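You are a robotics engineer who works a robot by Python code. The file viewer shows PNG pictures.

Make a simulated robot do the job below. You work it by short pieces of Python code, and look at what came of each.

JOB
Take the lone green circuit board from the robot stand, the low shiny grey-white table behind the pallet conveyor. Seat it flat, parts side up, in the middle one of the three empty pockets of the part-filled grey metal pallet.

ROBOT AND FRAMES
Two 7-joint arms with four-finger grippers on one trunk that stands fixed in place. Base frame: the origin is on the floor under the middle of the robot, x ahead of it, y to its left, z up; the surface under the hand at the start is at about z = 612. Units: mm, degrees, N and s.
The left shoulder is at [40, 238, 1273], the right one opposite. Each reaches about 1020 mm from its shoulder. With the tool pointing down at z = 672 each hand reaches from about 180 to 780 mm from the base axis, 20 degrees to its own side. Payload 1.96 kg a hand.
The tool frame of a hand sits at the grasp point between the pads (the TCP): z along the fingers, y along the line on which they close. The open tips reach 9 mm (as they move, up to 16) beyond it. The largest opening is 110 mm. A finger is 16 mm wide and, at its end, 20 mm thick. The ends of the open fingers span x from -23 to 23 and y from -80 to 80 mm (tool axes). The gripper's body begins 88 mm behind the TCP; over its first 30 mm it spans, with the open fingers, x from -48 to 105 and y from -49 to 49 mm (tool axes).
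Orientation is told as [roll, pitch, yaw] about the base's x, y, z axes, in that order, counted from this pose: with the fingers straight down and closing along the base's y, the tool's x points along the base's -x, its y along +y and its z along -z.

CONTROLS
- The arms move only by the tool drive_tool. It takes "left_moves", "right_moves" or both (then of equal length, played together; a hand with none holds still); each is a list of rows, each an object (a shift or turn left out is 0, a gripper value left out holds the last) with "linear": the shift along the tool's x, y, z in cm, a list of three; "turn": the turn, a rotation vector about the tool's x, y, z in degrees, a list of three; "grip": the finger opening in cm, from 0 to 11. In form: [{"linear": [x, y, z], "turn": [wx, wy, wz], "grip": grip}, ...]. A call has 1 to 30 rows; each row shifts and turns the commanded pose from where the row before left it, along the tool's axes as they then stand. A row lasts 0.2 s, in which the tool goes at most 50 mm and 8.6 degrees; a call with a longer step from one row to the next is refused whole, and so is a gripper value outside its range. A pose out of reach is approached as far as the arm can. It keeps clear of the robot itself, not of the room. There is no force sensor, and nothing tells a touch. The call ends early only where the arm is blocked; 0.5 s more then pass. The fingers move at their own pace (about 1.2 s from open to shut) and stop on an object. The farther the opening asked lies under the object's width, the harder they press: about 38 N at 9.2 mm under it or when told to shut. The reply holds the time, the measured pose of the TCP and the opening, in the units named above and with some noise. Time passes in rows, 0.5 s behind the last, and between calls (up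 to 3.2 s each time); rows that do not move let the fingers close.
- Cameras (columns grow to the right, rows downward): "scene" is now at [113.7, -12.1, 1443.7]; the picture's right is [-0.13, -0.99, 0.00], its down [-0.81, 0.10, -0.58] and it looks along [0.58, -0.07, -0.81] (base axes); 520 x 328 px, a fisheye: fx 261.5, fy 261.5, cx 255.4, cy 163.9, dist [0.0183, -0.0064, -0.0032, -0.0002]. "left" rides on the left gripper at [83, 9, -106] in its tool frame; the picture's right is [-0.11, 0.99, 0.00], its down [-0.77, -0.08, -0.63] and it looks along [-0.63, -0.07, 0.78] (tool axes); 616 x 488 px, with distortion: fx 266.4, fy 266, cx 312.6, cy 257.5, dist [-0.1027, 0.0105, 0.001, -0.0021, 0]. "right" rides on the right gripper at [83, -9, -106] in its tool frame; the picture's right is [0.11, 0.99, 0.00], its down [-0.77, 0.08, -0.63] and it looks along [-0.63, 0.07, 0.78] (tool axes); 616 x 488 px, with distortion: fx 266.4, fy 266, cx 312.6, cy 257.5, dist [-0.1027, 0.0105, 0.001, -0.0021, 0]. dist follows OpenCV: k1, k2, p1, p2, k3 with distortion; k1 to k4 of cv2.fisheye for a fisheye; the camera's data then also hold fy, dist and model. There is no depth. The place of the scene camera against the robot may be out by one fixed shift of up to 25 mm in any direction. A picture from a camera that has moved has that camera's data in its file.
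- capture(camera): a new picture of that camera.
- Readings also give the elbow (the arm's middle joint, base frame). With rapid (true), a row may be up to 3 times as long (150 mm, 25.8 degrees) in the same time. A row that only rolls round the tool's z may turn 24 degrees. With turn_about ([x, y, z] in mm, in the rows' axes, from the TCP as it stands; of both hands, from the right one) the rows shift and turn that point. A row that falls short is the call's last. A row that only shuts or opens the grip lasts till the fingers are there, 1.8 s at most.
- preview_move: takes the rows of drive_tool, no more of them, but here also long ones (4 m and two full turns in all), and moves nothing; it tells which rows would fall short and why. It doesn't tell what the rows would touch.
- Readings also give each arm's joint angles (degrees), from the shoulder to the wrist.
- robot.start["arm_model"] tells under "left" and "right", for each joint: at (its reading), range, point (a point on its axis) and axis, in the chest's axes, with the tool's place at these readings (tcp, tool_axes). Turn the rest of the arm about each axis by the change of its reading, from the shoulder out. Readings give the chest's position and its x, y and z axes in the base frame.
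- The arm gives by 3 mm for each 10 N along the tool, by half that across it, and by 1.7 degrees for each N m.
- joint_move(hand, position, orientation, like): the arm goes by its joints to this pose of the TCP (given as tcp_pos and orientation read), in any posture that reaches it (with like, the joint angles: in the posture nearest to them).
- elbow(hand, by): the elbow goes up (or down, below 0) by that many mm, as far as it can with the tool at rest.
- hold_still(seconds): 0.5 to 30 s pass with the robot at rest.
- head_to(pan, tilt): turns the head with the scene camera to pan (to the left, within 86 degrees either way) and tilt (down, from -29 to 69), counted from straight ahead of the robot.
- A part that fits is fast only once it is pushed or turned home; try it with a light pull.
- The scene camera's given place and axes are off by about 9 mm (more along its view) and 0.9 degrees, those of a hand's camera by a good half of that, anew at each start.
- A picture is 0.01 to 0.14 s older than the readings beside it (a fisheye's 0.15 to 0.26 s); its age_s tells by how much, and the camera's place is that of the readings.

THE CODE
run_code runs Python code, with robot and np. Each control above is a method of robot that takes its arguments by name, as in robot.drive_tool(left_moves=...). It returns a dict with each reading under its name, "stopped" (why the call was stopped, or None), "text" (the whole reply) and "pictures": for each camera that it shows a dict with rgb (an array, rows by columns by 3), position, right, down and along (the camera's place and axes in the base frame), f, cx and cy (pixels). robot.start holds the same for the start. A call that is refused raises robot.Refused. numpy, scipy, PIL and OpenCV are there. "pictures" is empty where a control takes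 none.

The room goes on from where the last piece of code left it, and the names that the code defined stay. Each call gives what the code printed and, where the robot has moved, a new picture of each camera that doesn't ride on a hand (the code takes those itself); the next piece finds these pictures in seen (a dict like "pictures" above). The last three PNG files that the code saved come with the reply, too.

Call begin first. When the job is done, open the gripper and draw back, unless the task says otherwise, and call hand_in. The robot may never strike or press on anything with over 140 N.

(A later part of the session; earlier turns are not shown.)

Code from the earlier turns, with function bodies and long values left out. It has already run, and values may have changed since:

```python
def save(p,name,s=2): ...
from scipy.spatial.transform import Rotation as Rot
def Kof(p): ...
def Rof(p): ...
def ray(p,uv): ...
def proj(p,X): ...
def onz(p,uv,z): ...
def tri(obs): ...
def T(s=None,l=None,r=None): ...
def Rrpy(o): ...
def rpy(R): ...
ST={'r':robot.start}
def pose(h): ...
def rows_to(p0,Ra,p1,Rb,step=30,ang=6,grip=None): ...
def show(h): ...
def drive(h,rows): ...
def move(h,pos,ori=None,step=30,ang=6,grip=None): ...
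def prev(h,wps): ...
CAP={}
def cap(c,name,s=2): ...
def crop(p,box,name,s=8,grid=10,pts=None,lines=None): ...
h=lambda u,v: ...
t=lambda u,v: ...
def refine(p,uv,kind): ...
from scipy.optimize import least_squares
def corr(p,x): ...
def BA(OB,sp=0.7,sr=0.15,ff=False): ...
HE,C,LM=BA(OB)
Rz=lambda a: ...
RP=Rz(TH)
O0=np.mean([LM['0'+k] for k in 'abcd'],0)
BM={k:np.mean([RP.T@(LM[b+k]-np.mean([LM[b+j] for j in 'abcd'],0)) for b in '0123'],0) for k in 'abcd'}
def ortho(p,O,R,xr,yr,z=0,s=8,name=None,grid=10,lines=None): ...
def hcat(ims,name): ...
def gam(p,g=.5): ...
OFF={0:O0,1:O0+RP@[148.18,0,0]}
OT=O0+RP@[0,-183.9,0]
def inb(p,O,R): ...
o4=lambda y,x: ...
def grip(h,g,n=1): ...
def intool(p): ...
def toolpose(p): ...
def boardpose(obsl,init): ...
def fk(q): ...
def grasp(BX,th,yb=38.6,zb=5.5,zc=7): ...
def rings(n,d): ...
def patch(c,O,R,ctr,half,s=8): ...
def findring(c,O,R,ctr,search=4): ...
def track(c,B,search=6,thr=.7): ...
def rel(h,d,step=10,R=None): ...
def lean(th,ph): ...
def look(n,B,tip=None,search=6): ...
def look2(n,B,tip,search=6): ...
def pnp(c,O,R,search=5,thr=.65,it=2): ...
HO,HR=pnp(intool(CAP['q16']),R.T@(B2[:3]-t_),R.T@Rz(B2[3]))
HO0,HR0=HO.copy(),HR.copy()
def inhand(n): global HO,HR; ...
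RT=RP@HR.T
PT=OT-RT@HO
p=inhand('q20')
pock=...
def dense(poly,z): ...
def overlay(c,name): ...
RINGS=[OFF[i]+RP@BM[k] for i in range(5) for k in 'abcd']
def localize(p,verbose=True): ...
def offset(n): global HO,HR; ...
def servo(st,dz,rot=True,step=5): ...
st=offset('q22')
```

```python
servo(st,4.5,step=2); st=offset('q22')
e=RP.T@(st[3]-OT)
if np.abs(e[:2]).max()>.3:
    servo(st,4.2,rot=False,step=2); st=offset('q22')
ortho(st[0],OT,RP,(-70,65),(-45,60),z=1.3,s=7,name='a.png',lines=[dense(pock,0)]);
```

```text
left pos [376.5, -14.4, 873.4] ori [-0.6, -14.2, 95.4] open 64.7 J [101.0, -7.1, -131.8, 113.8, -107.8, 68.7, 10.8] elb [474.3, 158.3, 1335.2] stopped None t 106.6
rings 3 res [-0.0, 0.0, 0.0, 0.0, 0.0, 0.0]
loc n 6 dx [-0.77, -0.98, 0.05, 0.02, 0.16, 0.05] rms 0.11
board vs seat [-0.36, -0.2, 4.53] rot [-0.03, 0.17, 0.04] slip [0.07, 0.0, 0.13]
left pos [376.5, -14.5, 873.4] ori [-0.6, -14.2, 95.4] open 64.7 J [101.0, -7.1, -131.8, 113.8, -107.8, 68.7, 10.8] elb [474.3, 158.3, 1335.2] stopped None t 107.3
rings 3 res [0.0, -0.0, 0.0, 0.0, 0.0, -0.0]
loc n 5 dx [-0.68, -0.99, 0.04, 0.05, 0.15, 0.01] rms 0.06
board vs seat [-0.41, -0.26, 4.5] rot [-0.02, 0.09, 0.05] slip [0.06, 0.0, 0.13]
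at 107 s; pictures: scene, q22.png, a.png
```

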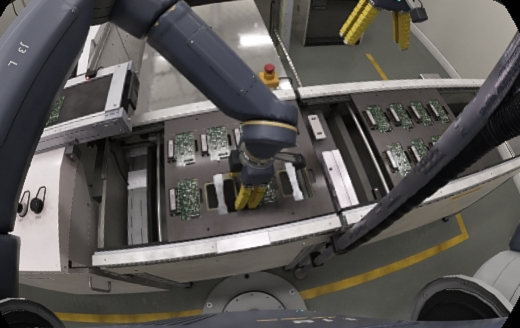

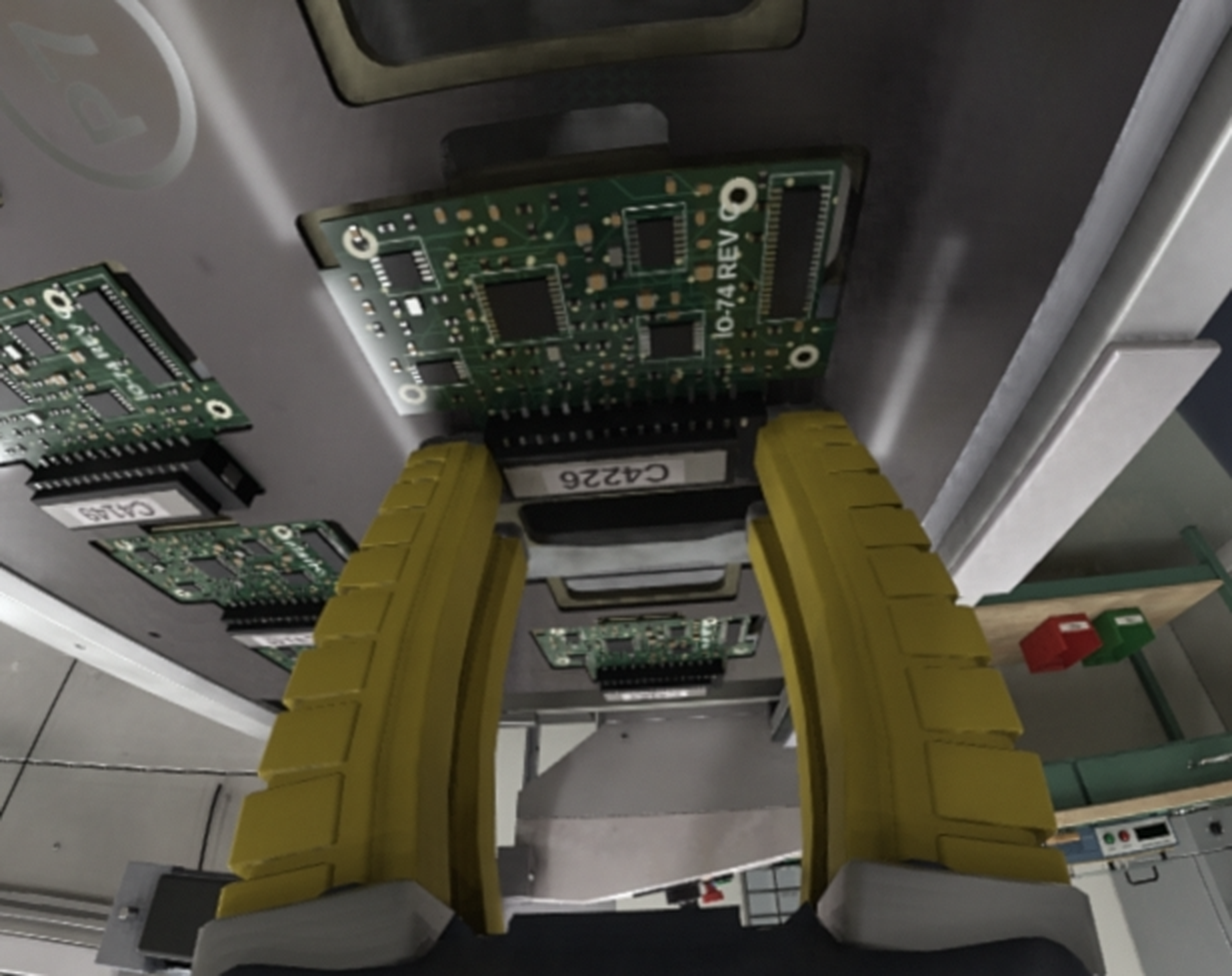

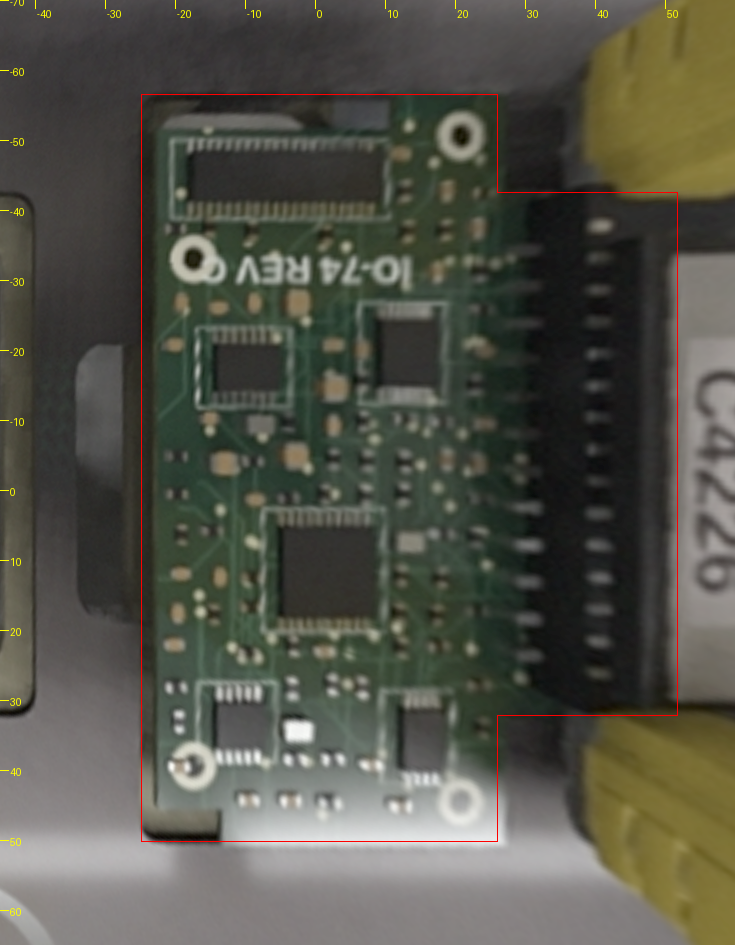

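```python
Rt=st[2]
rel('left',[0,0,-2.2],1.2,Rt); robot.hold_still(seconds=.5); st=offset('q23')
e=RP.T@(st[3]-OT)
if e[2]<2.9:
    rel('left',[0,0,-1.6],1,Rt); robot.hold_still(seconds=.5); st=offset('q24')
ortho(st[0],OT,RP,(-70,65),(-45,60),z=1.3,s=7,name='a.png');
```

```text
left pos [375.4, -13.9, 869.5] ori [-0.6, -14.2, 95.4] open 64.7 J [100.7, -7.1, -132.0, 113.6, -108.0, 68.6, 10.9] elb [475.2, 159.6, 1333.0] stopped None t 108.0
rings 3 res [0.0, -0.0, 0.0, -0.0, -0.0, -0.0]
loc n 5 dx [0.25, -0.13, 0.84, -0.0, 0.12, 0.05] rms 0.09
board vs seat [-0.4, -0.17, 1.65] rot [-0.05, 0.16, 0.07] slip [0.07, 0.0, 0.13]
left pos [375.5, -14.0, 869.0] ori [-0.5, -14.0, 95.3] open 64.7 J [100.6, -7.1, -132.0, 113.6, -108.0, 68.6, 10.7] elb [475.2, 159.6, 1333.0] stopped None t 109.0
rings 3 res [-0.0, -0.0, -0.0, 0.0, 0.0, -0.0]
loc n 6 dx [0.4, -0.04, 0.91, 0.03, 0.06, 0.06] rms 0.08
board vs seat [-0.52, -0.17, 1.09] rot [-0.15, 0.39, 0.02] slip [0.08, -0.01, 0.09]
at 110 s; pictures: scene, q23.png, q24.png, a.png
```

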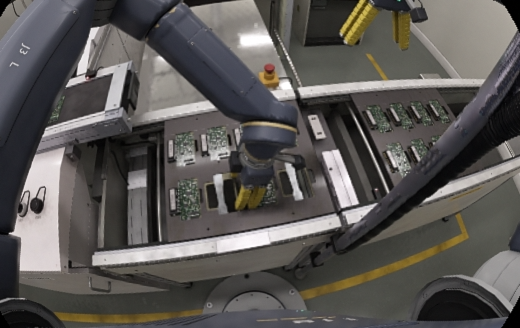

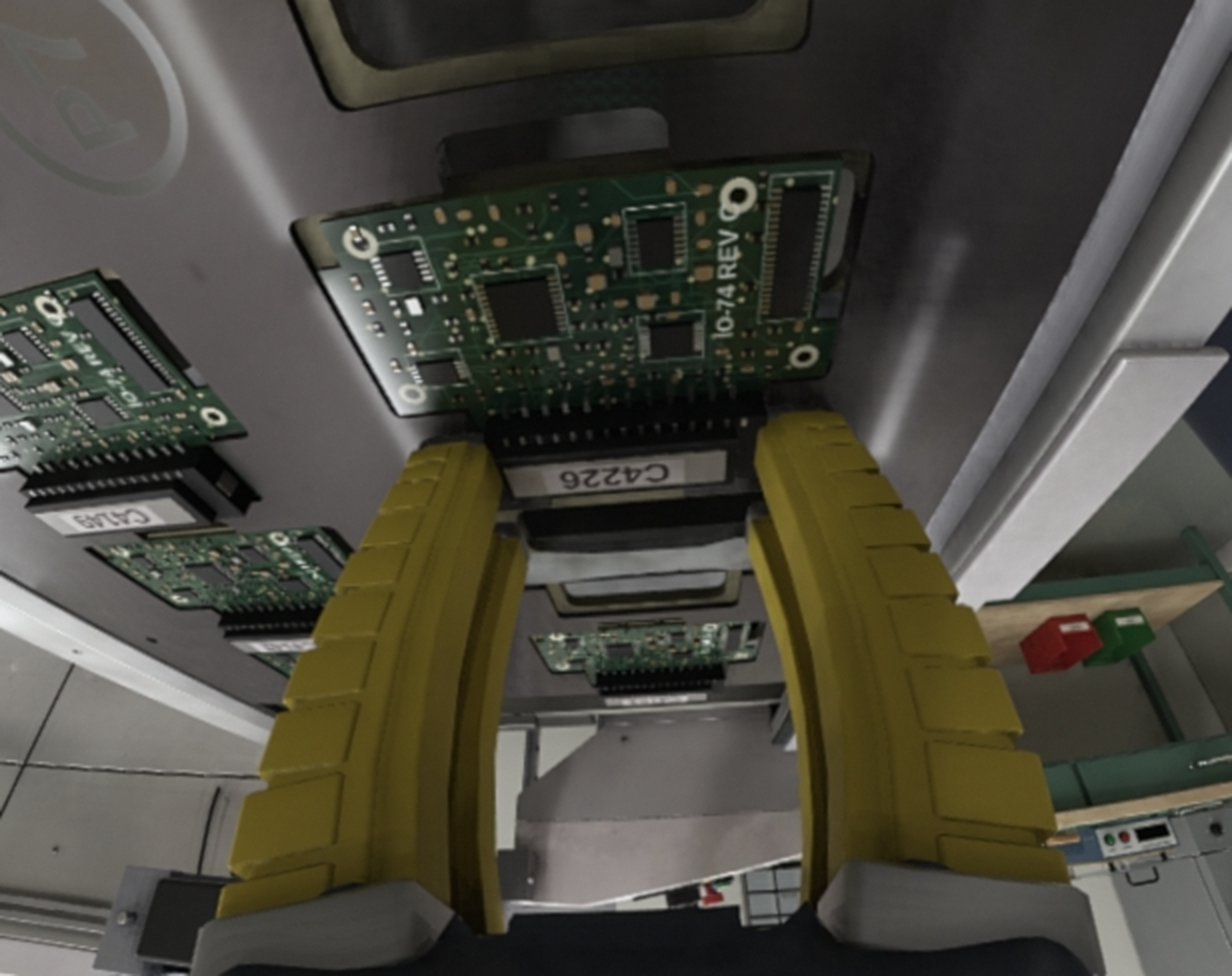

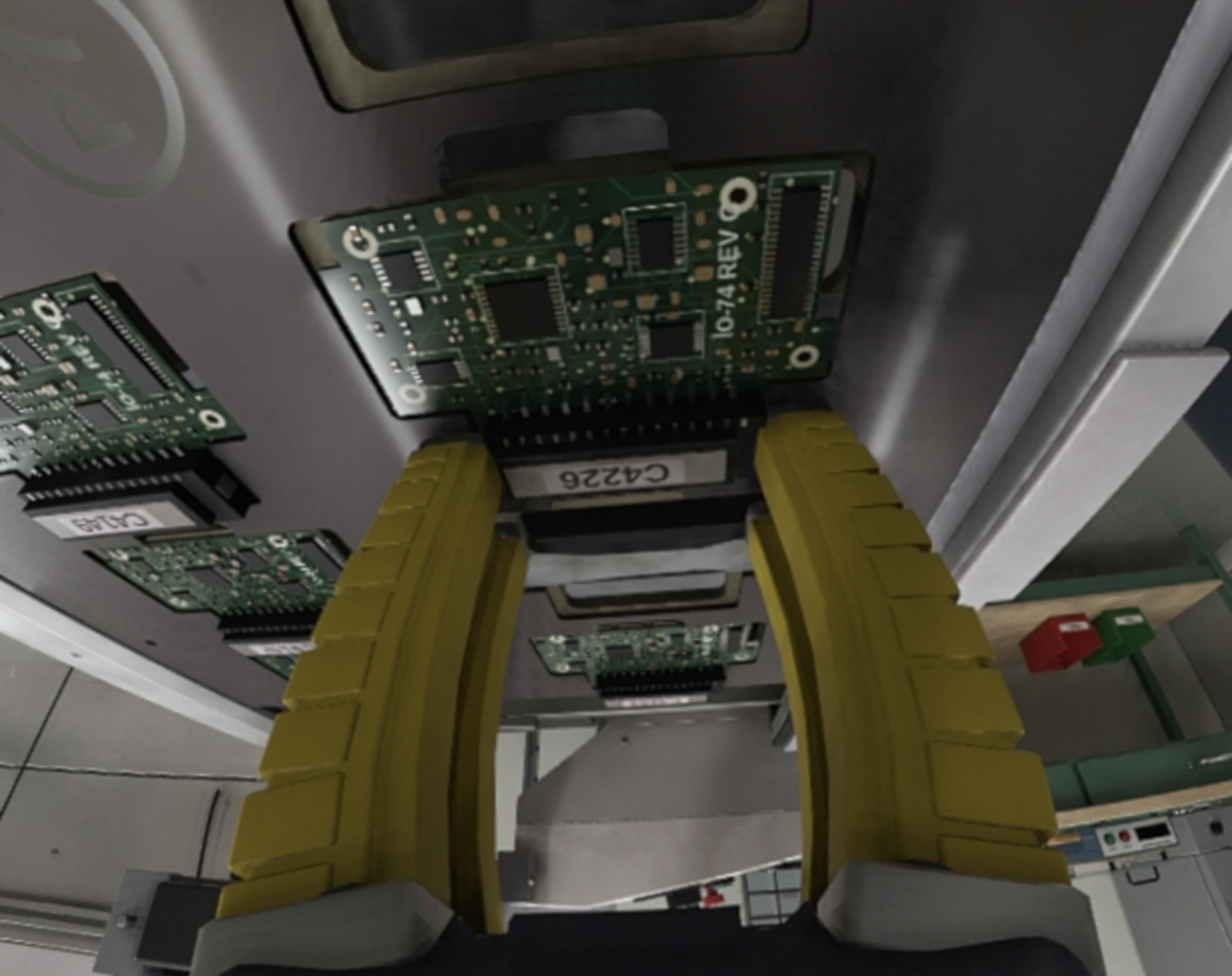

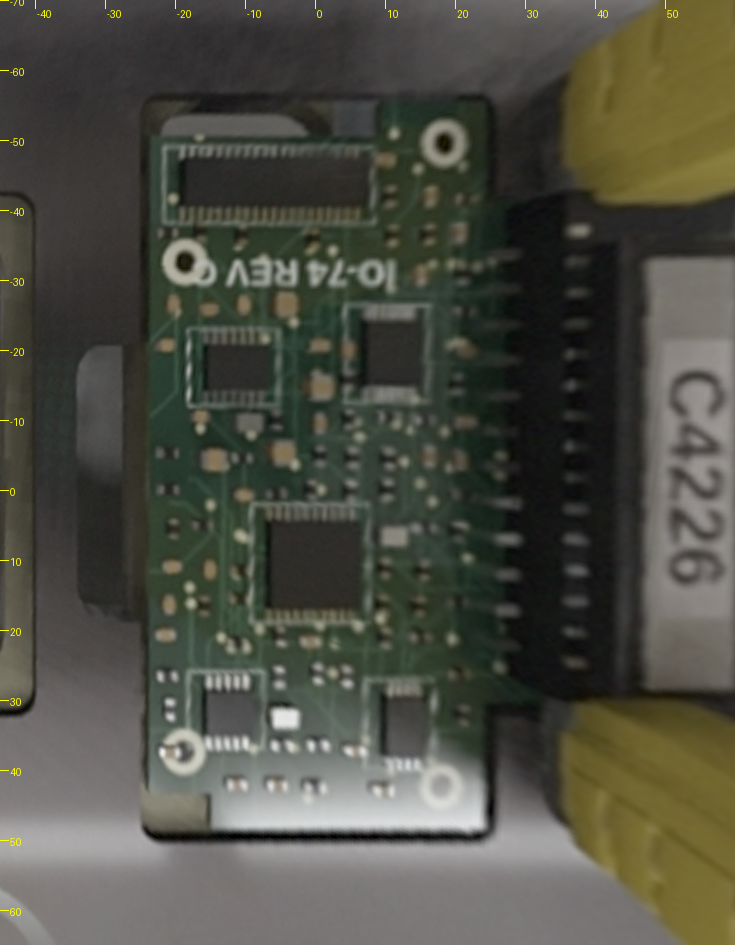

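```python
rel('left',[0,0,0.6],1,Rt)
grip('left',7.0); grip('left',7.8); ST['r']=robot.hold_still(seconds=.7)
st=offset('q25')
rel('left',[0,0,12],4,Rt); rel('left',[0,0,35],12,Rt); ST['r']=robot.hold_still(seconds=.5)
def seated(n):
    p=cap('left',n); c=localize(p); O,R=pnp(c,OT,RP)
    print('seat error',np.round(RP.T@(O-OT),2).tolist(),np.round(Rot.from_matrix(RP.T@R).as_rotvec(degrees=True),2).tolist()); return c
c=seated('q26')
```

```text
left pos [375.8, -14.4, 869.5] ori [-0.4, -13.9, 95.3] open 64.7 J [100.6, -7.1, -132.0, 113.5, -107.9, 68.6, 10.7] elb [470.9, 161.2, 1331.0] stopped None t 109.8
left pos [375.8, -14.3, 869.4] ori [-0.4, -13.9, 95.3] open 70.7 J [100.6, -7.0, -132.0, 113.5, -107.9, 68.6, 10.7] elb [473.9, 159.4, 1332.5] stopped None t 110.6
left pos [375.8, -14.4, 869.4] ori [-0.4, -14.0, 95.3] open 78.9 J [100.6, -7.0, -132.0, 113.5, -107.9, 68.6, 10.7] elb [473.9, 159.4, 1332.5] stopped None t 111.4
rings 3 res [-0.0, 0.0, 0.0, -0.0, -0.0, -0.0]
loc n 5 dx [-0.85, 0.12, -0.43, 0.09, 0.07, -0.03] rms 0.07
board vs seat [-0.68, 0.03, 0.14] rot [0.03, 0.09, -0.12] slip [0.23, 0.0, 1.05]
left pos [376.2, -14.5, 881.7] ori [-0.4, -14.0, 95.3] open 78.9 J [101.8, -6.7, -131.1, 114.3, -107.0, 69.1, 10.1] elb [471.4, 160.9, 1341.7] stopped None t 113.1
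left pos [375.6, -14.6, 917.1] ori [-0.4, -13.9, 95.3] open 78.9 J [105.4, -5.4, -128.4, 116.4, -104.3, 70.7, 8.4] elb [468.9, 172.7, 1369.4] stopped None t 114.2
loc n 10 dx [-0.03, -0.51, -0.26, -0.01, -0.01, 0.01] rms 0.08
rings 4 res [0.01, -0.02, -0.01, 0.05, -0.04, -0.06, 0.05, 0.04]
seat error [-0.6, -0.03, 0.16] [0.17, -0.07, -0.14]
at 115 s; pictures: scene, q25.png, q26.png
```

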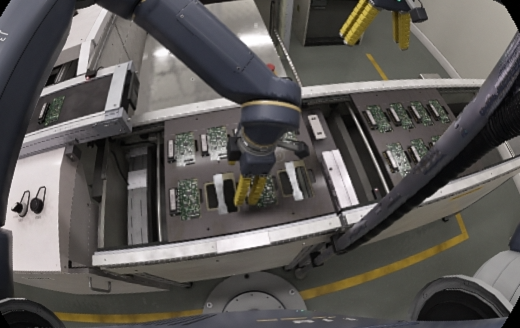

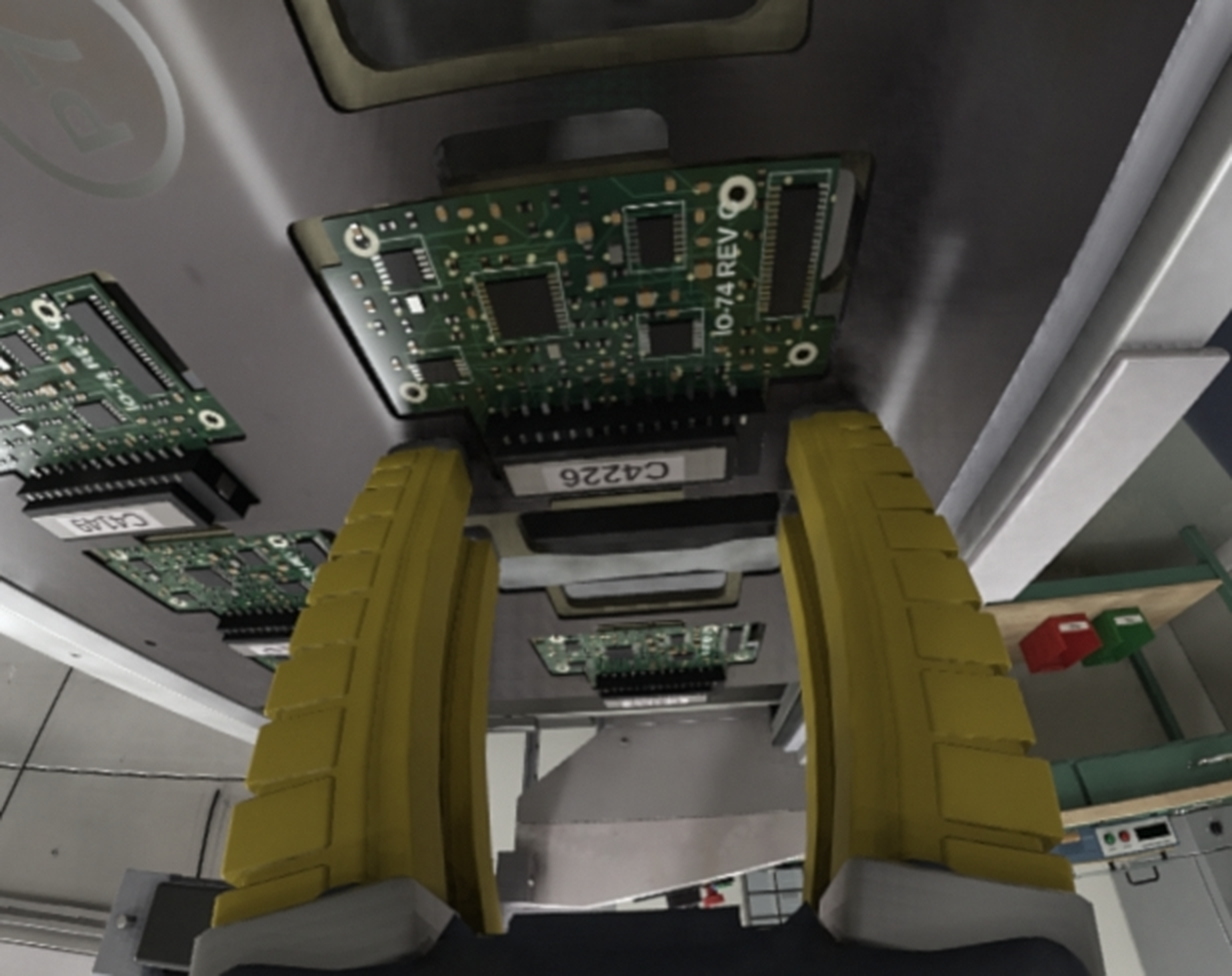

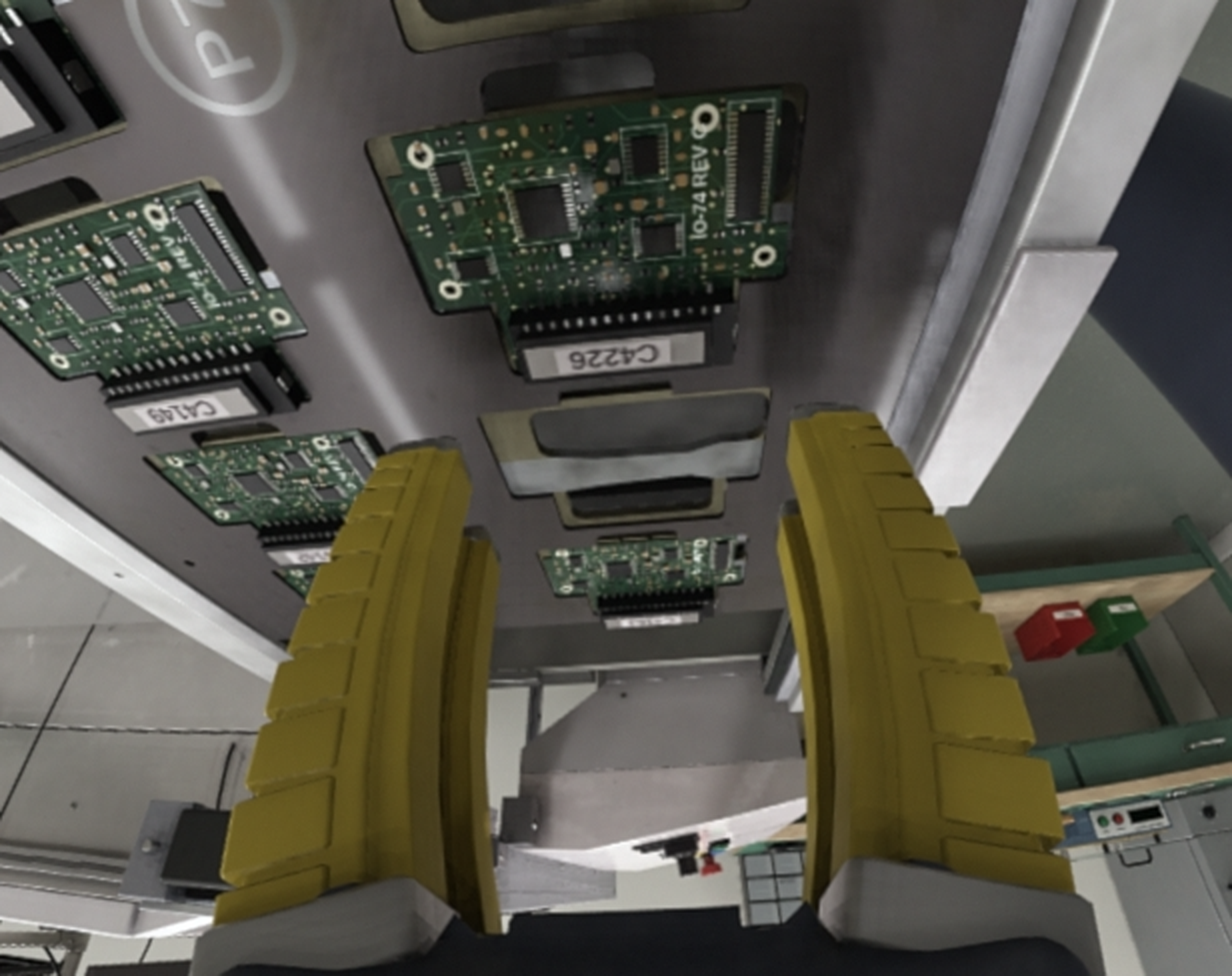

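```python
move('left',[420,-20,970],[0,0,70],step=20,ang=5,grip=11)
move('left',[445,-45,935],[0,25,10],step=20,ang=5)
c=seated('q27')
move('left',[460,40,1090],[0,10,10],step=25,ang=5)
move('left',[473,200,1120],[0,0,5],step=25,ang=5)
ST['r']=robot.hold_still(seconds=2)
robot.head_to(pan=-5,tilt=54); cap('scene','s6',3);
```

```text
left pos [420.7, -19.9, 968.5] ori [-0.1, -0.3, 69.8] open 110.2 J [110.1, 4.9, -125.1, 118.6, -102.7, 61.2, -20.6] elb [461.9, 249.2, 1406.1] stopped None t 116.3
left pos [442.0, -45.3, 936.1] ori [-0.1, 25.0, 10.2] open 110.2 J [96.2, 8.1, -119.1, 95.9, -78.0, 72.9, -118.4] elb [483.8, 271.5, 1304.8] stopped None t 119.5
loc n 12 dx [-1.42, -0.08, 0.46, 0.05, -0.02, -0.04] rms 0.06
rings 4 res [-0.08, 0.01, 0.07, -0.06, 0.03, 0.0, -0.02, 0.05]
seat error [-0.6, 0.06, 0.13] [0.64, -1.01, -0.09]
left pos [463.3, 41.4, 1089.5] ori [0.2, 10.2, 10.1] open 110.2 J [116.8, 19.1, -118.1, 111.8, -81.7, 76.4, -114.1] elb [427.4, 355.8, 1451.4] stopped None t 121.6
left pos [472.4, 200.9, 1119.7] ori [-0.1, 0.0, 4.9] open 110.2 J [127.9, 38.0, -127.6, 123.2, -92.0, 77.0, -125.8] elb [339.7, 486.6, 1480.0] stopped None t 123.4
at 126 s; pictures: scene, q27.png, s6.png
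```

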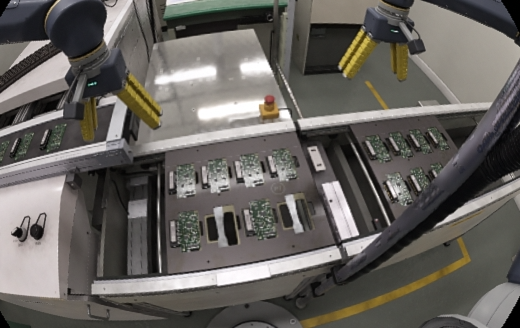

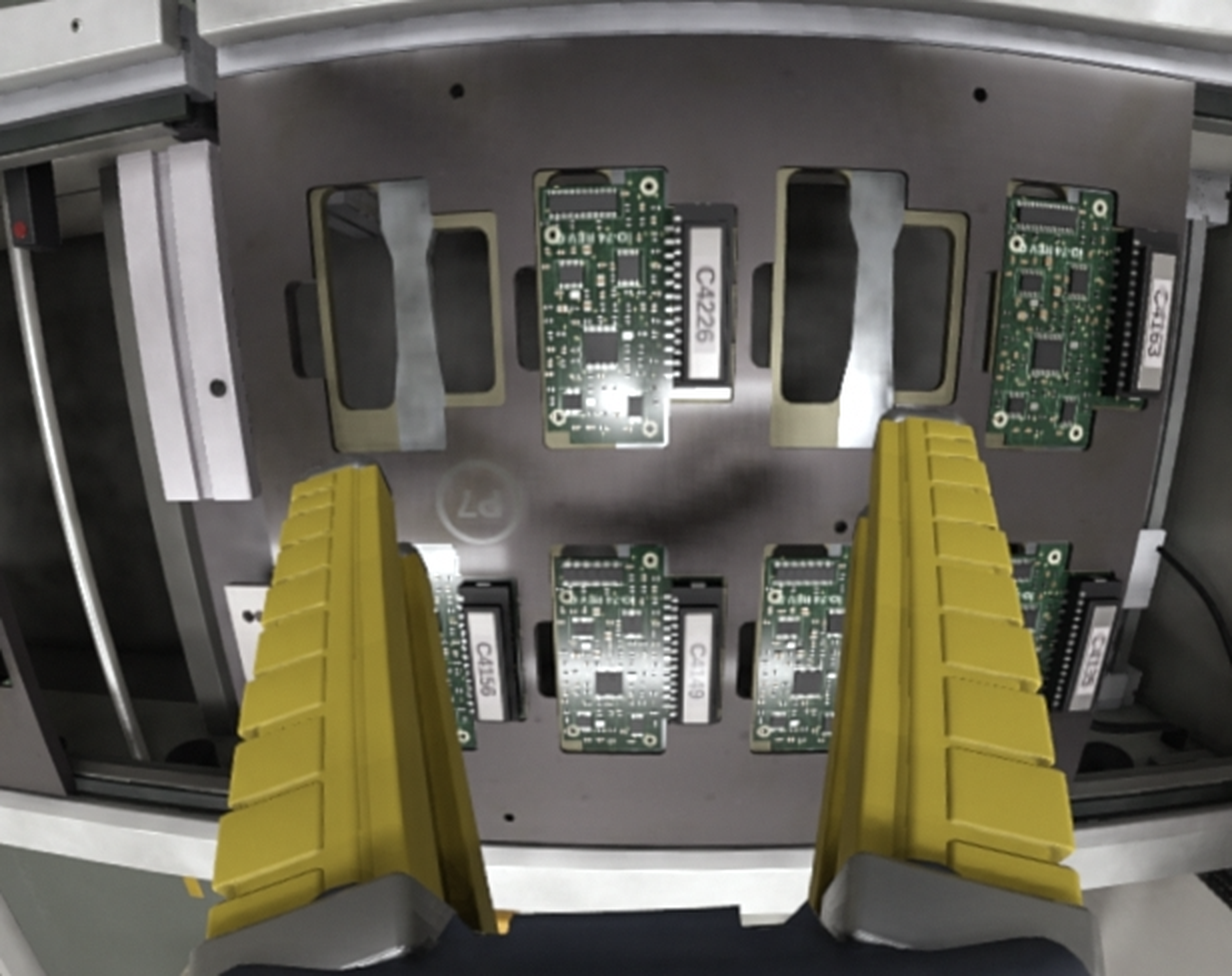

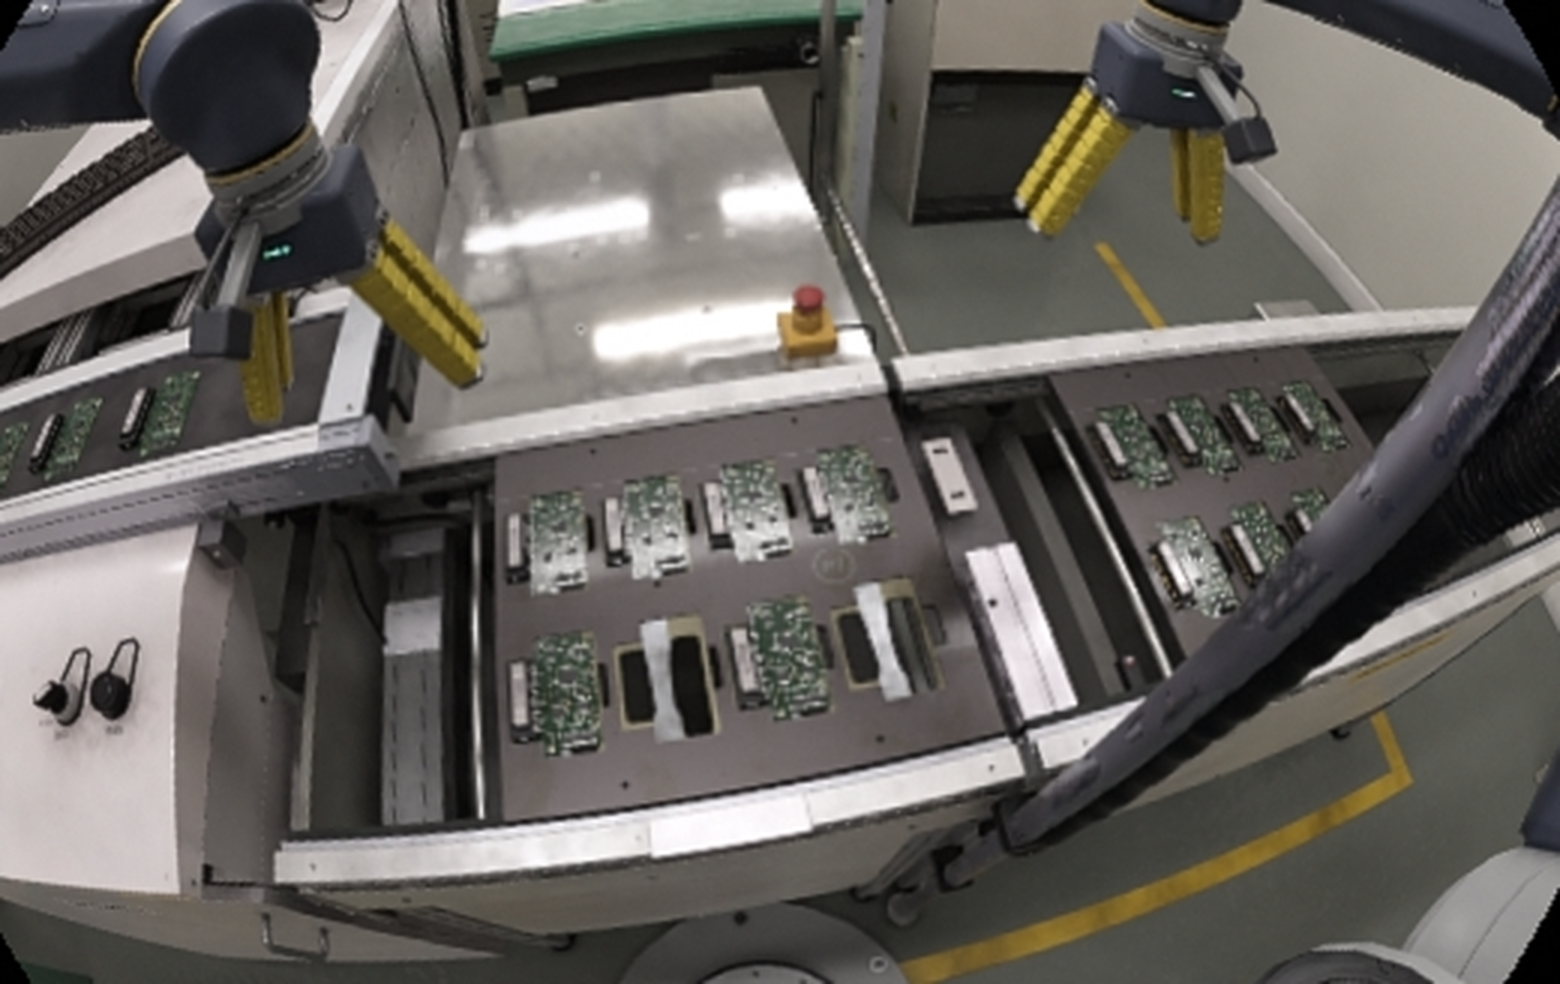

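```python
c1,c2=localize(CAP['q26']),localize(CAP['q27'])
for k in 'abcd':
    X,res=tri([(c,findring(c,OT,RP,BM[k],3)[0]) for c in (c1,c2)])
    print(k,np.round(RP.T@(X-OT)-BM[k],2).tolist(),res)
```

```text
loc n 10 dx [-0.03, -0.51, -0.26, -0.01, -0.01, 0.01] rms 0.08
loc n 12 dx [-1.42, -0.08, 0.46, 0.05, -0.02, -0.04] rms 0.06
a [-0.53, 0.22, -0.13] [[-0.2, -0.0], [0.0, -0.1]]
b [-0.62, 0.13, -0.42] [[-0.2, -0.1], [0.0, -0.1]]
c [-0.62, -0.09, 0.1] [[-0.0, -0.0], [0.0, -0.0]]
d [-0.48, -0.01, 0.02] [[0.1, 0.0], [-0.0, 0.1]]
at 126 s; pictures: none, as the robot has not moved
```

Request:
hand_in()

```text
Handed in.
```

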